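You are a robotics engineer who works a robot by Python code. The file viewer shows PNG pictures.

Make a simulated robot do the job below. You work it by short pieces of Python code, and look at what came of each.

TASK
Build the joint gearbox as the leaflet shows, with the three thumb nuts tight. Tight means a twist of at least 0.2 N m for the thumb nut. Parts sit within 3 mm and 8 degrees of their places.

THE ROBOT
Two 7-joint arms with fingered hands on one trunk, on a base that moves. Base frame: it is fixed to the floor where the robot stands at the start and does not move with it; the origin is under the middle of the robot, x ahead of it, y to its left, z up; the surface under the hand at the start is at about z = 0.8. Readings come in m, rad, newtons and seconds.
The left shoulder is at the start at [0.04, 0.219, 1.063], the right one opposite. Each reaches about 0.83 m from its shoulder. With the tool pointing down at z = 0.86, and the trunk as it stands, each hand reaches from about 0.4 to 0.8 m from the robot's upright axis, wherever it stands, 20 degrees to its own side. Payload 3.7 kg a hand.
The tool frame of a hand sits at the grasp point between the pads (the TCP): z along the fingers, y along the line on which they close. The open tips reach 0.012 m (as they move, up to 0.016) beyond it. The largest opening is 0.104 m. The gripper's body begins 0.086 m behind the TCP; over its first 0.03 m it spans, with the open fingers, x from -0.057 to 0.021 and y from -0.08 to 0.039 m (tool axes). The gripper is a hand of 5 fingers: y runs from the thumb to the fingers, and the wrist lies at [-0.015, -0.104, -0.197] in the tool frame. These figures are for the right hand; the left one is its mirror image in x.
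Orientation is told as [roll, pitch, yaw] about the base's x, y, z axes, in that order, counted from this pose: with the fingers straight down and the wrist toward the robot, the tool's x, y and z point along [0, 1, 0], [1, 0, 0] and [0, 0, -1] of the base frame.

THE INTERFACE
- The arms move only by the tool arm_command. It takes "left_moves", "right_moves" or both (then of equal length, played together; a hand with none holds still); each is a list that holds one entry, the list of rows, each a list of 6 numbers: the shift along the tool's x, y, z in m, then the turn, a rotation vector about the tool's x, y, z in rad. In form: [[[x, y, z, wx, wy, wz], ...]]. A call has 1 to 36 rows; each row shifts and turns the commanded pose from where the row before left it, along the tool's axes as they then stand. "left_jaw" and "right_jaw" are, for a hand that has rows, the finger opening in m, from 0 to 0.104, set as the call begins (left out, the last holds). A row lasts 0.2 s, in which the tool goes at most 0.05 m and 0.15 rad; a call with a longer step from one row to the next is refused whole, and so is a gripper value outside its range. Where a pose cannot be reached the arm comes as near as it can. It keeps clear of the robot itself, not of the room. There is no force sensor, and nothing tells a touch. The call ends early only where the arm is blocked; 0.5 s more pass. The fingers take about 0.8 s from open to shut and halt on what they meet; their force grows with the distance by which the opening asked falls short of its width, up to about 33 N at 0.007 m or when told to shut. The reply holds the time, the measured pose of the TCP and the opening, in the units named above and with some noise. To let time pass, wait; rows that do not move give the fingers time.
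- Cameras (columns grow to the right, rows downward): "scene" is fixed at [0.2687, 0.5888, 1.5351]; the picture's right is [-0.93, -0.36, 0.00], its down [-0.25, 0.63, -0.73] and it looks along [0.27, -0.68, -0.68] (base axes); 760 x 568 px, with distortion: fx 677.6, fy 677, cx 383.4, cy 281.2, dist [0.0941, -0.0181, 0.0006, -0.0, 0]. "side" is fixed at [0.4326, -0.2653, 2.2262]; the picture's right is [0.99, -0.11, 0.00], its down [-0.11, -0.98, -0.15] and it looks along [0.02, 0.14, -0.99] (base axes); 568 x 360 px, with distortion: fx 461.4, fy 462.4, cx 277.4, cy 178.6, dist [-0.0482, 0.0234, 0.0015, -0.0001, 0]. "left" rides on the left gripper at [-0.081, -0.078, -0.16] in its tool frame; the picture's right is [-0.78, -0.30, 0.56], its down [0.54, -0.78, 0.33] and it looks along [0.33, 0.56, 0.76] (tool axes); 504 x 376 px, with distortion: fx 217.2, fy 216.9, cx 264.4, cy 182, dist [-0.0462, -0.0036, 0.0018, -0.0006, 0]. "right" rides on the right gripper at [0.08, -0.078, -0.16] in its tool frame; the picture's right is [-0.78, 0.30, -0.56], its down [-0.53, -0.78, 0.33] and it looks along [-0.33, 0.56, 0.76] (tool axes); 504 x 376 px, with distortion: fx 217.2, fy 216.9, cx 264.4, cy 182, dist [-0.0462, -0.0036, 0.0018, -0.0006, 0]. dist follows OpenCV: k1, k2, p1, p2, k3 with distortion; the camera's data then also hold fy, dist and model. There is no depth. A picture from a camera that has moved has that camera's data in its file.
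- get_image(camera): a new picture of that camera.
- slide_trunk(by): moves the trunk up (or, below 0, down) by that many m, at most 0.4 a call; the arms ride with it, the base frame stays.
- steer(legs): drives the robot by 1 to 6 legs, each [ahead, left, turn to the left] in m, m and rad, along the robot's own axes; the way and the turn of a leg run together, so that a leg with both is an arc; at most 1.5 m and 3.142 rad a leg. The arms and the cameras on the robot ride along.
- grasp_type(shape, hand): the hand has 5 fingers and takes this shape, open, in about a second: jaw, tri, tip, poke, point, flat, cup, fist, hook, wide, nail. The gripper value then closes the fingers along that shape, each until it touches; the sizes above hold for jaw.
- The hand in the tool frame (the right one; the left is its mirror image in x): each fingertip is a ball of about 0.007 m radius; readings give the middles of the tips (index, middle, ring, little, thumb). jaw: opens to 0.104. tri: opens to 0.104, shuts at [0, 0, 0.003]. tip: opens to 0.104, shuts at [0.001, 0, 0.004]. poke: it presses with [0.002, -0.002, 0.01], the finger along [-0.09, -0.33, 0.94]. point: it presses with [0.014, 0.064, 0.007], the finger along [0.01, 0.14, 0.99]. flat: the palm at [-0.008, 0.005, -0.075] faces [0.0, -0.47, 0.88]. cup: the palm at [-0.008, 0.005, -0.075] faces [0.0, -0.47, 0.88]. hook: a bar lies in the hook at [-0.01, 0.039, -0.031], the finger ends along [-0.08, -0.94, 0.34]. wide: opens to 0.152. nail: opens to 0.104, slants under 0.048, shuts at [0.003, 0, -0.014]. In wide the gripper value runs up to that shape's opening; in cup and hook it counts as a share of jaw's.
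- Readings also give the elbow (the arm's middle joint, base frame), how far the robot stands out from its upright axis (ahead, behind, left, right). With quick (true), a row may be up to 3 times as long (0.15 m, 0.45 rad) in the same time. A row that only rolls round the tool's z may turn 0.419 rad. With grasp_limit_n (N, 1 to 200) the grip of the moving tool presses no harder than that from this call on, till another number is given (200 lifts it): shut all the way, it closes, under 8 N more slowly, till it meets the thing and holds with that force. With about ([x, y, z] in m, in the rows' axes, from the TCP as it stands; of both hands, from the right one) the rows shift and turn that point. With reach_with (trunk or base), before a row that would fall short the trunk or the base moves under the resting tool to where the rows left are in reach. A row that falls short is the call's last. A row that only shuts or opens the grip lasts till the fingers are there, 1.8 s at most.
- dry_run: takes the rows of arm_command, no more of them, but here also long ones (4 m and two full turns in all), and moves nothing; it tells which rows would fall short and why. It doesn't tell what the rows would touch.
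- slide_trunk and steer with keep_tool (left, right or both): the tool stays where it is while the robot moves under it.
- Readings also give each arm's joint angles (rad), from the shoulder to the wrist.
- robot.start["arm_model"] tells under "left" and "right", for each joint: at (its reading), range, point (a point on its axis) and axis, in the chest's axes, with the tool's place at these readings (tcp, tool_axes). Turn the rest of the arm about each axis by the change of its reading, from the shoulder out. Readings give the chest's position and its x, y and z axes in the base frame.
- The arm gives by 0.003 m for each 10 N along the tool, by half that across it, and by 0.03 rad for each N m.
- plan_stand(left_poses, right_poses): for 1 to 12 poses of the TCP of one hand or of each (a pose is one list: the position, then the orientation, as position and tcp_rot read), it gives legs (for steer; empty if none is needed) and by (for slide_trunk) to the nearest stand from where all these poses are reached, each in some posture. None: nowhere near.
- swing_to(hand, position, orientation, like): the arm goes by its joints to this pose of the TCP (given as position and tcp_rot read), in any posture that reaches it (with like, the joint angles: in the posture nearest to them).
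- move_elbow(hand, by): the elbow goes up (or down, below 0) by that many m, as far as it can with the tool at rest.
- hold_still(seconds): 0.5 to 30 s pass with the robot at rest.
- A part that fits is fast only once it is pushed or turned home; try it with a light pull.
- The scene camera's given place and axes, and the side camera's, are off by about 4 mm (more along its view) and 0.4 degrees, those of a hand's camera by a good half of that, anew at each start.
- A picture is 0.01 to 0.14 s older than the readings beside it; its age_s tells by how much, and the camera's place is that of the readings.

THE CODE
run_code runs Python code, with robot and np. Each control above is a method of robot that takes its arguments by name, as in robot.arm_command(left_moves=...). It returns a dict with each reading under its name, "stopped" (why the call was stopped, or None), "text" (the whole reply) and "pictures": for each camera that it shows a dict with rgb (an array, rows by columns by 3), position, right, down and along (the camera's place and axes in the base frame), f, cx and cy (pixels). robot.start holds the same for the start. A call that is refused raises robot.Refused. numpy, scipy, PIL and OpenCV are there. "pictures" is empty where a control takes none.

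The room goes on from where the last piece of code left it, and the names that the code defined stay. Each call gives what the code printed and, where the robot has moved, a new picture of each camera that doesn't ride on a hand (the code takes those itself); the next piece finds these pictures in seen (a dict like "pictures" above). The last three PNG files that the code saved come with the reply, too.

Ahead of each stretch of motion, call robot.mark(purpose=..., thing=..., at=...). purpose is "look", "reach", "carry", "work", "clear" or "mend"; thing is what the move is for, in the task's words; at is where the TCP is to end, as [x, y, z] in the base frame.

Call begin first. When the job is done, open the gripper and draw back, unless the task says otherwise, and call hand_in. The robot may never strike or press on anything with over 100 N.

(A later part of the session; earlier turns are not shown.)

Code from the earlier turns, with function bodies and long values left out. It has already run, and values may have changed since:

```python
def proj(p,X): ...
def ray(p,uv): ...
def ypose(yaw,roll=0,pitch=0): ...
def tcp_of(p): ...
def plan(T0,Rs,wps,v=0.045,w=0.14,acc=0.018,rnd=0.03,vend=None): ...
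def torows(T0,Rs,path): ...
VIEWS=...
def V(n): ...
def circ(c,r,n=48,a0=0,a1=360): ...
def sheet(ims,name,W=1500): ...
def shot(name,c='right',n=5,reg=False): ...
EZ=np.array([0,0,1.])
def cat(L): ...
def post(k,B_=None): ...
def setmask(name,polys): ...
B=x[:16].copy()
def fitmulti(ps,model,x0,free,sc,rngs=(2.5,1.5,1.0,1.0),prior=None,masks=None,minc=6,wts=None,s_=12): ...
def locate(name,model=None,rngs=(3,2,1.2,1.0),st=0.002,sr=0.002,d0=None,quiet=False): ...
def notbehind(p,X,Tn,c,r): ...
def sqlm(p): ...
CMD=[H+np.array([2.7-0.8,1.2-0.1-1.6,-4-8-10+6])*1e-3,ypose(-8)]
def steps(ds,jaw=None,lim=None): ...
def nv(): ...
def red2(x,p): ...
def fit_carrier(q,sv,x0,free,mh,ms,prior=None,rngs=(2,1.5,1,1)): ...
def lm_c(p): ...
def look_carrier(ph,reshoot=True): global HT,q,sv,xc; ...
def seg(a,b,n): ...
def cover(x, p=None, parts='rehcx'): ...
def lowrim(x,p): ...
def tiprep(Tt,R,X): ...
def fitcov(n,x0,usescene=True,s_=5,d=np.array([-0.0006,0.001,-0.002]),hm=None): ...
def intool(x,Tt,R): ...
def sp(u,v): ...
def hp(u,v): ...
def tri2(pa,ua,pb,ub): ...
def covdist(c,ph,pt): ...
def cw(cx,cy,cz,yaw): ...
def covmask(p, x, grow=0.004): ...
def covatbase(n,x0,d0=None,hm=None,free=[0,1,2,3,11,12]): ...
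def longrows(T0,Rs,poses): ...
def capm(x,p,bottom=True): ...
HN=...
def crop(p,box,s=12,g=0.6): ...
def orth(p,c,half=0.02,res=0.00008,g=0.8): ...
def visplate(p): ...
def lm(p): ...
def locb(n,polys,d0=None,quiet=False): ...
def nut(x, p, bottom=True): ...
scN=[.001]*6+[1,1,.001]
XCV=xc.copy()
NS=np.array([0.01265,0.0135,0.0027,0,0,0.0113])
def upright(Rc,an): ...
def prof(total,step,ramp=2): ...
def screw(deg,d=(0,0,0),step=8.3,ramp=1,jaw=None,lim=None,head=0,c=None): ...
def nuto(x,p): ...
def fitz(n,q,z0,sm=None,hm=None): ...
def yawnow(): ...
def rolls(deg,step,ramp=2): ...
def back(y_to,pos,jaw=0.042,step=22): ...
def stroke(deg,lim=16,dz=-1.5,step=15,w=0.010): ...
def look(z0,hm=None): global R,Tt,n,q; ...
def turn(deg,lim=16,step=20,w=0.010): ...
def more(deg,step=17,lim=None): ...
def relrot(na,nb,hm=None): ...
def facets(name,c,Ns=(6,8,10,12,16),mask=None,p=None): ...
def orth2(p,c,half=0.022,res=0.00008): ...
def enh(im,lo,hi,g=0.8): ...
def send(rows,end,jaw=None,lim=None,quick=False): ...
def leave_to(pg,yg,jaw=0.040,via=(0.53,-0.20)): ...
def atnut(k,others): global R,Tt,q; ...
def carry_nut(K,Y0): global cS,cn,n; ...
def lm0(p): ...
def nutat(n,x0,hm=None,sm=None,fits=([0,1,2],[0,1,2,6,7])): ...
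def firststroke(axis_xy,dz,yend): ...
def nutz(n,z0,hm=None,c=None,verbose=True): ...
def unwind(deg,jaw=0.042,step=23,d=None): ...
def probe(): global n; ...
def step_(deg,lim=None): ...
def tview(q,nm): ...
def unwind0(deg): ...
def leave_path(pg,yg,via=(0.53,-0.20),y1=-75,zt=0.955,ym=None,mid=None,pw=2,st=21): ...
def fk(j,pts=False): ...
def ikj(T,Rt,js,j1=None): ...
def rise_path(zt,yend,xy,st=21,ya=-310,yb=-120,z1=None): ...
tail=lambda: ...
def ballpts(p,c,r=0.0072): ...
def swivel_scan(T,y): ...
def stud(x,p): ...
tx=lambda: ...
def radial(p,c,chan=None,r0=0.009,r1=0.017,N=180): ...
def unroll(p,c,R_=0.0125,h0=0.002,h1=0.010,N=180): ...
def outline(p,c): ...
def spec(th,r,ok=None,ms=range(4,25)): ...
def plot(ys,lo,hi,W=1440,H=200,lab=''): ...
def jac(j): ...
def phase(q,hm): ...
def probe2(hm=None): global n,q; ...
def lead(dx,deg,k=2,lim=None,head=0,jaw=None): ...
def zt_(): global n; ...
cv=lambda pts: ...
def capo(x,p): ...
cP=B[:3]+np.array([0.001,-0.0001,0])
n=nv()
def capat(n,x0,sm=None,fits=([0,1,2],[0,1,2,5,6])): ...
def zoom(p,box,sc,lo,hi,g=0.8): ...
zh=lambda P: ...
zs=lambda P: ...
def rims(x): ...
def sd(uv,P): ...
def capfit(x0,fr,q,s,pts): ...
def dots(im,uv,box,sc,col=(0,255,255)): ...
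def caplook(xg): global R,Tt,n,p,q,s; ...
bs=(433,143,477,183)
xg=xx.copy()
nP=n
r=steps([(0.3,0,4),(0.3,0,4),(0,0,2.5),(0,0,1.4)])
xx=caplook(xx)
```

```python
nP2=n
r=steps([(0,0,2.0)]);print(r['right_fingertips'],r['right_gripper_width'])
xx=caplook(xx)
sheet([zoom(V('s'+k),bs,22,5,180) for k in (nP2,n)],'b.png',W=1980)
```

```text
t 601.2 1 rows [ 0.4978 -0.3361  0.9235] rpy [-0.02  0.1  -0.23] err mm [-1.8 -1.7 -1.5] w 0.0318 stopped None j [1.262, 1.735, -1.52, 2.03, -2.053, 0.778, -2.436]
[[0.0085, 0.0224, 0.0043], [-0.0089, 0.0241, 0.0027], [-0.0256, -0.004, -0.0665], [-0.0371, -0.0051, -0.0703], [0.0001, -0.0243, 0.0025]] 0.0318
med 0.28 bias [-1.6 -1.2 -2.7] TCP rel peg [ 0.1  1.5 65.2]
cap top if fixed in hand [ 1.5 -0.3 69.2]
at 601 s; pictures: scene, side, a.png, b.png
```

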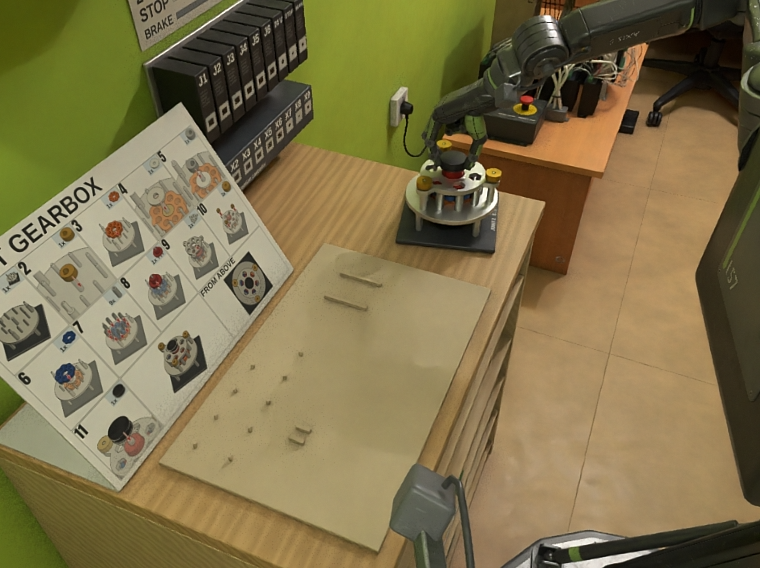

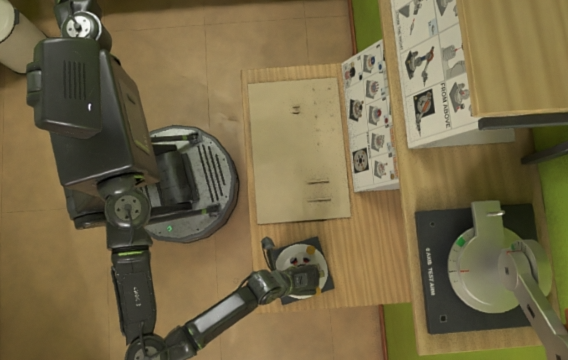

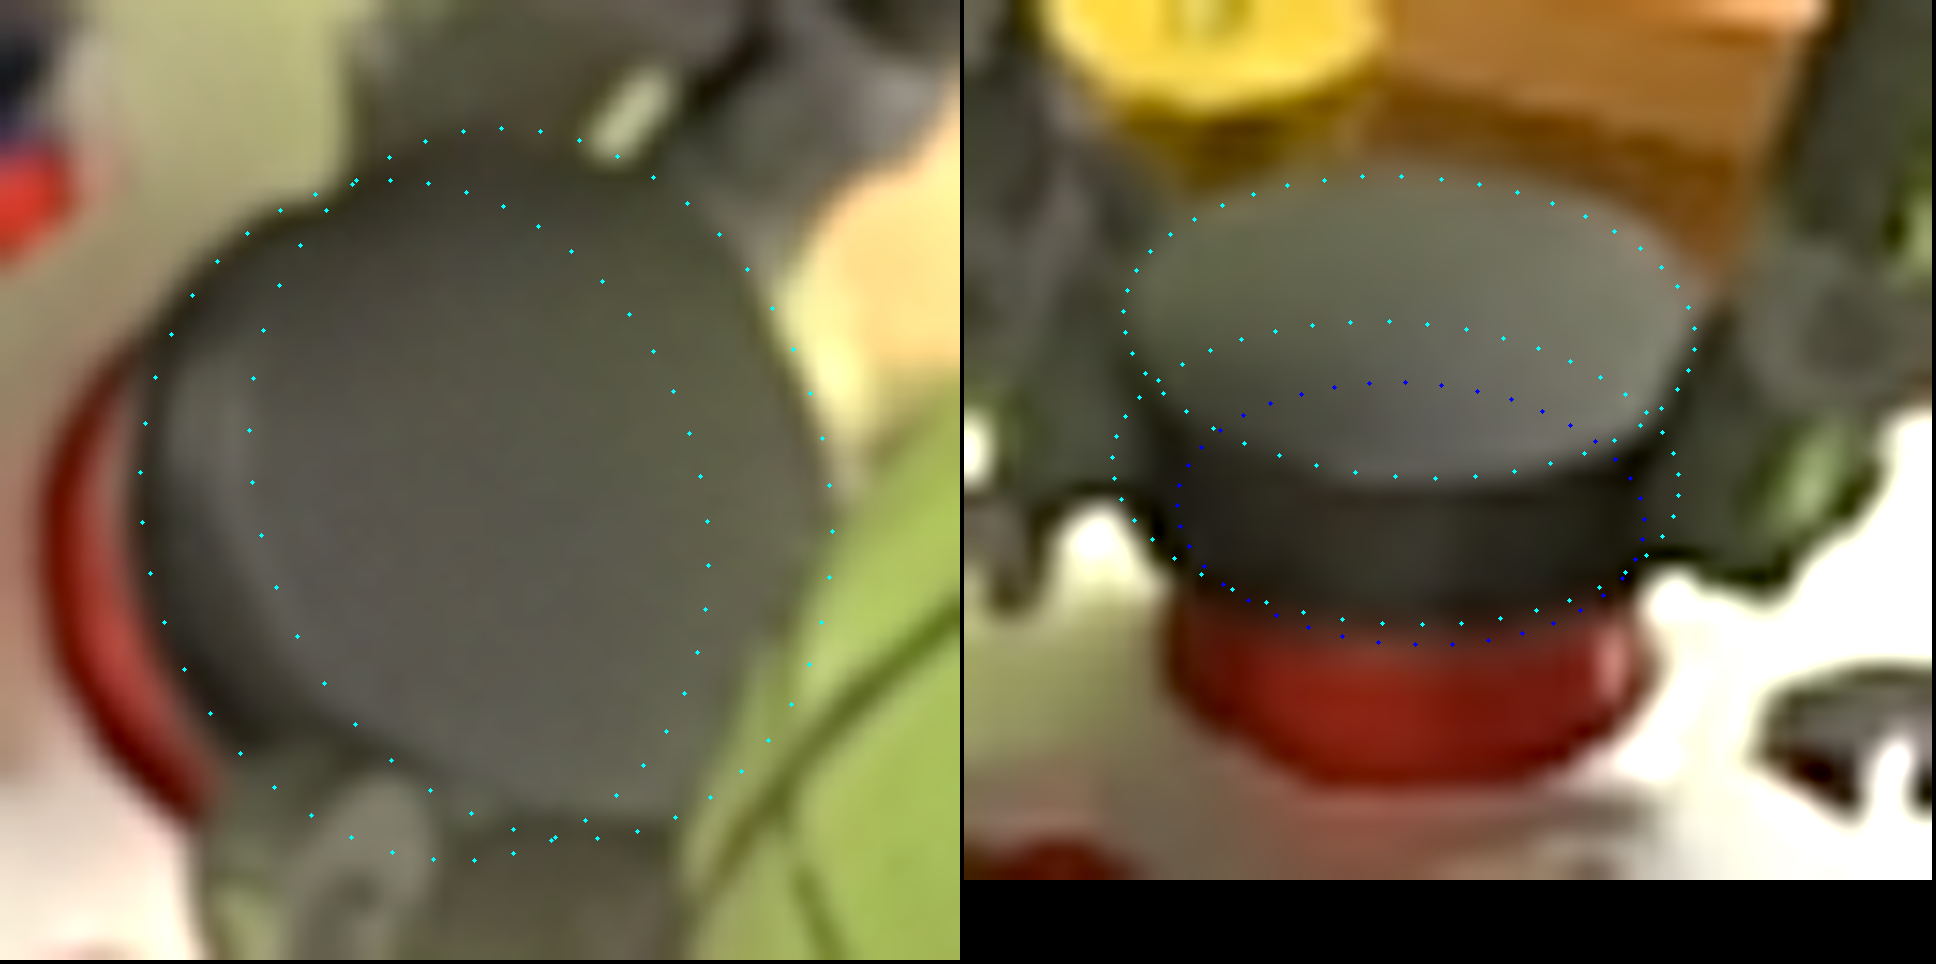

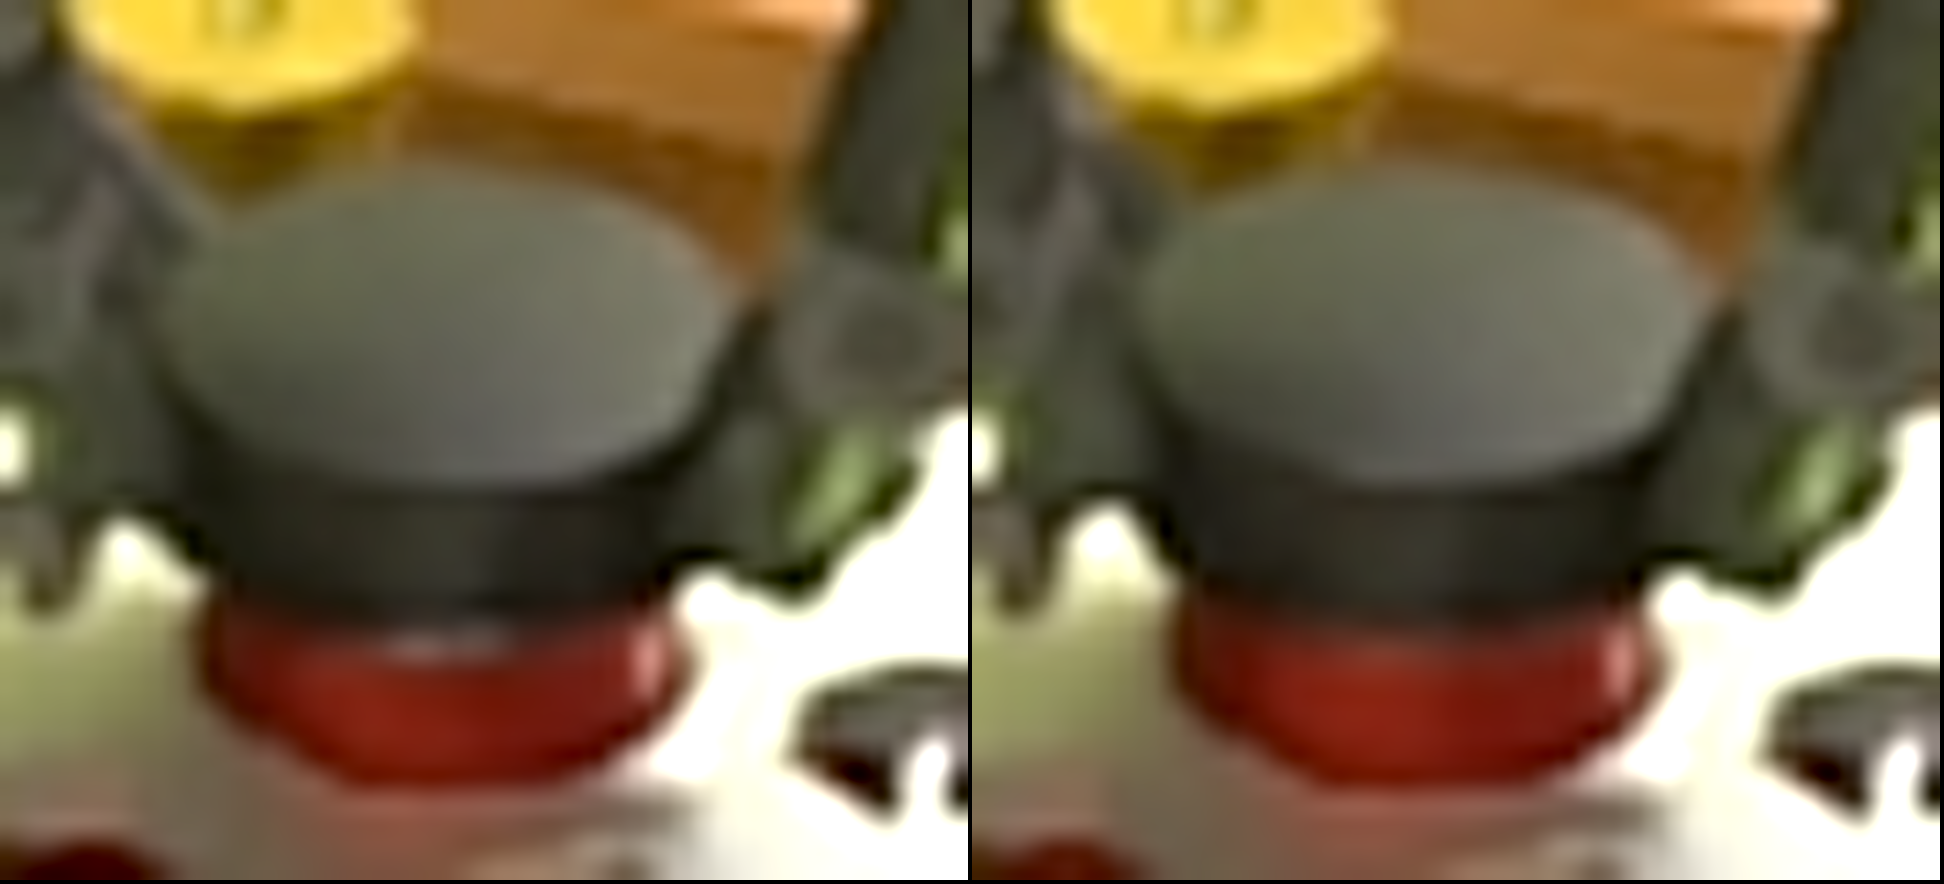

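```python
r=steps([(0,0,-3.5),(-0.3,0,-3.5),(0,0,-2.5)])
print(np.round((np.array(r['right_position'])-cP)*1e3,1))
pe=np.array([0.40,-0.37,1.03])
robot.mark(purpose='clear',thing='black cap',at=[float(v) for v in pe])
P0=CMD[0].copy()
path=[(P0+EZ*0.003,CMD[1])]+plan(P0+EZ*0.003,CMD[1],[(P0+EZ*0.075,ypose(0)),(pe,ypose(0))],acc=0.012,vend=0.012,rnd=0.04)
r=send([[0.]*6]+torows(CMD[0],CMD[1],path),path[-1],0.066,33)
n=nv();shot('r'+n,'right',10);shot('s'+n,'scene',20);shot('t'+n,'side',20)
s=V('s'+n);ub=proj(s,B[None,:3])[0].astype(int);t_=V('t'+n);ut=proj(t_,(B[:3]+EZ*0.04)[None])[0].astype(int)
sheet([crop(s,(ub[0]-62,ub[1]-62,ub[0]+62,ub[1]+58),8,0.8),crop(t_,(ut[0]-40,ut[1]-40,ut[0]+40,ut[1]+40),11,0.8)],'a.png',W=1950)
sheet([crop(V('r'+n),(0,0,504,376),3,0.8)],'b.png',W=1950)
```

```text
t 602.0 3 rows [ 0.4982 -0.3351  0.9218] rpy [ 0.01 -0.5  -0.2 ] err mm [-1.2 -0.7  6.3] w 0.0324 stopped None j [1.255, 1.733, -1.525, 2.03, -2.073, 0.763, -2.421]
[-0.5  2.3 64.4]
t 605.3 9 rows [ 0.3979 -0.3697  1.0315] rpy [ 0.2  -0.04 -0.19] err mm [-2.1  0.3  1.5] w 0.0658 stopped None j [1.477, 2.129, -1.356, 2.231, -1.651, 1.031, -2.796]
at 605 s; pictures: scene, side, a.png, b.png
```

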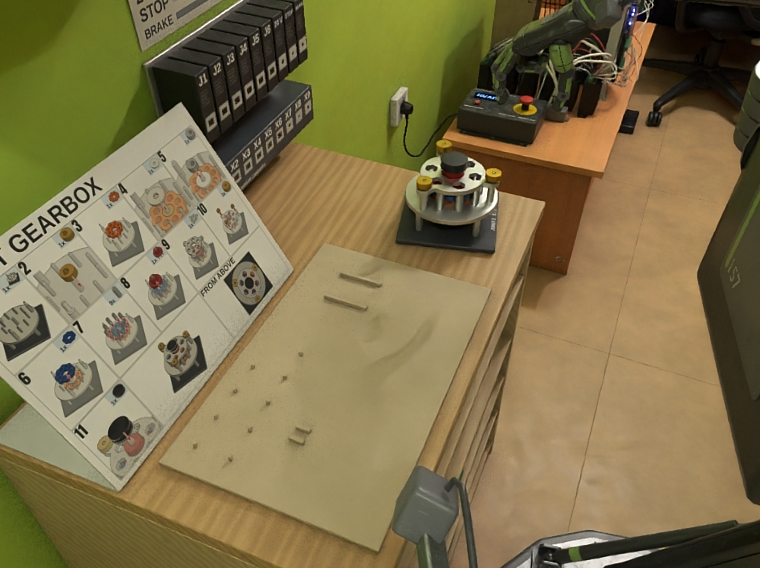

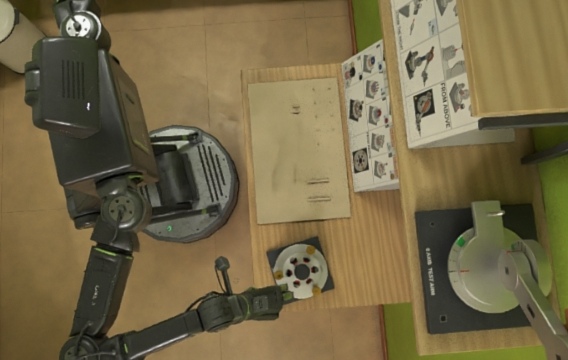

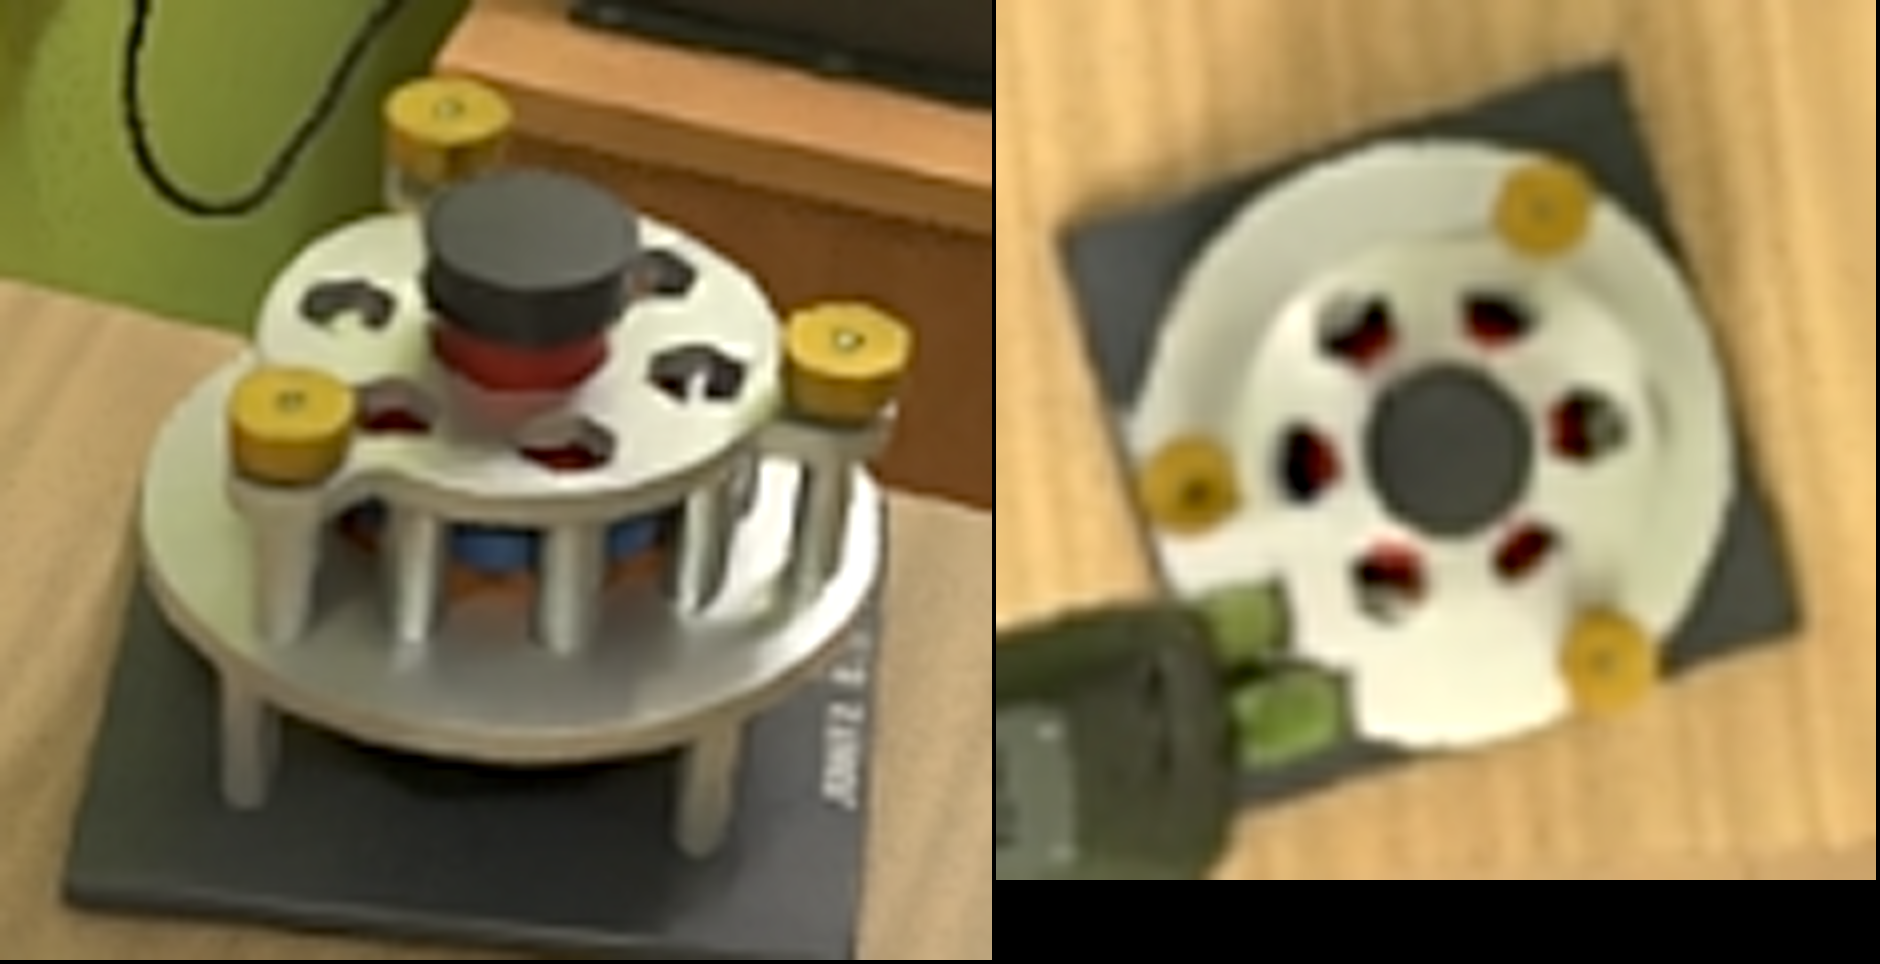

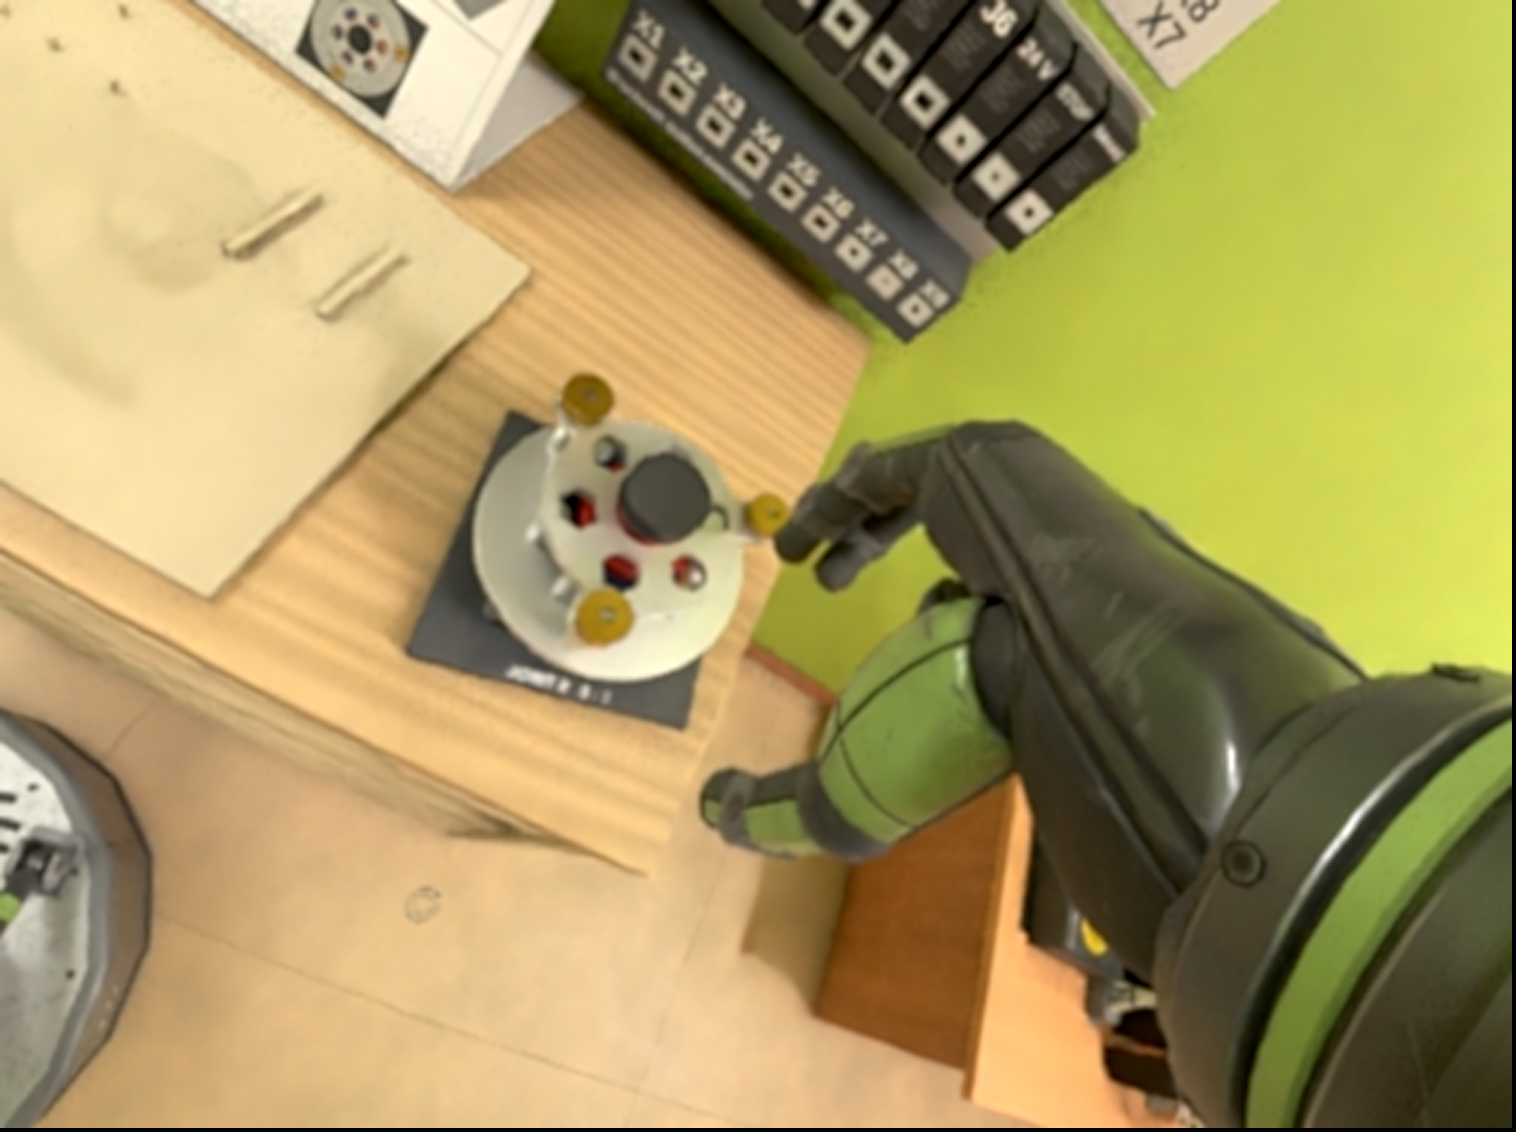

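```python
p=V('r'+n);d=ray(p,np.array([[422/3,903/3]]))[0];Xf=p['position']+d*(-p['position'][2]/d[2]);print('floor point',Xf)
s00=robot.start['pictures']['scene'];print(list(VIEWS)[:6])
uf=proj(s,Xf[None])[0].astype(int);print(uf);u2=proj(t_,Xf[None])[0].astype(int);print(u2)
ims=[zoom(p,(125,285,157,317),14,60,230),zoom(s,(uf[0]-20,uf[1]-20,uf[0]+20,uf[1]+20),11,20,200),zoom(s00,(uf[0]-20,uf[1]-20,uf[0]+20,uf[1]+20),11,20,200)]
T,R=tcp_of(VIEWS['r'+n][0])
setmask('r'+n,[HN,[tuple(a) for a in proj(p,circ(B[:3]+EZ*0.06,0.03,16)[0])]]+[[tuple(a) for a in proj(p,circ(post(k)+EZ*0.05,0.019,12)[0])] for k in range(3)])
q=locate('r'+n,lambda p:cat([visplate(p),notbehind(p,*sqlm(p),XCV[:3]-EZ*0.004,0.082),cover(XCV,p,'rx')]),d0=np.zeros(3),rngs=(3,2,1.2,1),quiet=True);print('located',np.round(q['d'][:3]*1e3,1),round(q['med'],2))
x0=np.r_[cP+EZ*0.0685,0.0212,0.0135,0,0]
x,med,im=fitmulti([q,s],capm,x0,[0,1,2,3,4,5,6],np.r_[[1e-3]*5,1,1],s_=11,minc=3,rngs=(1.5,1,1));print('cap rel base centre',np.round((x[:3]-B[:3])*1e3,1),np.round(x[3:5]*1e3,1),np.round(x[5:],1),med);ims+=im
for k in range(3):
    x0=np.r_[post(k)+EZ*0.0562,NS];x0[4]=0.0115
    xk,med,im=fitmulti([q,s],nut,x0,[0,1,2],scN,s_=11,minc=3,rngs=(1.5,1,1));print('nut',k,np.round((xk[:3]-post(k))*1e3,1),round(med,2));ims+=im
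sheet(ims,'a.png',W=1950)
```

```text
floor point [ 0.2628 -0.4555  0.    ]
['s0', 's2', 'd1', 'd2', 'l0', 'l1']
[528 457]
[244 292]
located [-0.5 -0.5  0.2] 0.26
cap rel base centre [ 0.1  0.7 69. ] [21.8 14.4] [ 0.2 -1. ] 0.13431287529474725
nut 0 [-0.3  0.  56.2] 0.23
nut 1 [ 0.4 -0.3 55.6] 0.19
nut 2 [-0.4 -0.1 56.3] 0.21
at 605 s; pictures: a.png
```

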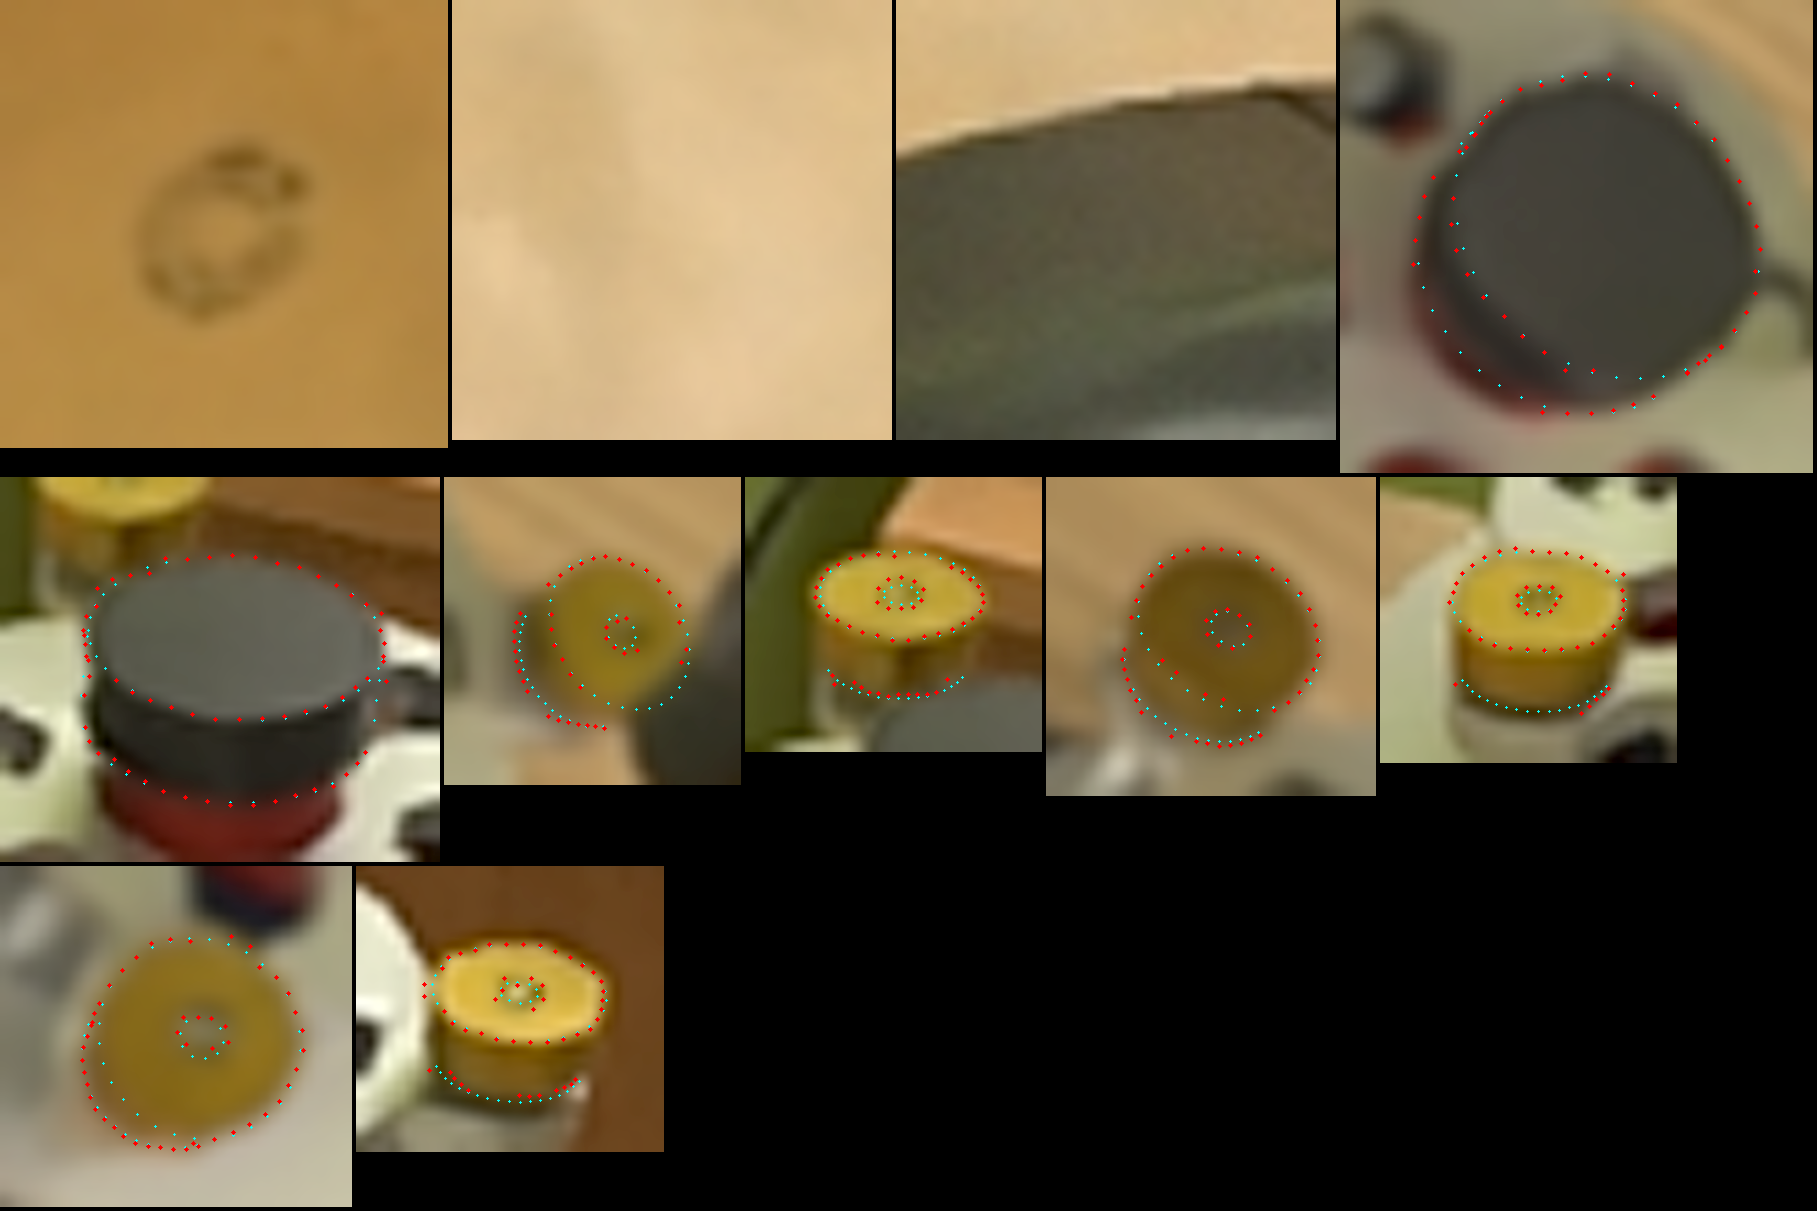

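Request:
hand_in()

```text
Handed in.
```

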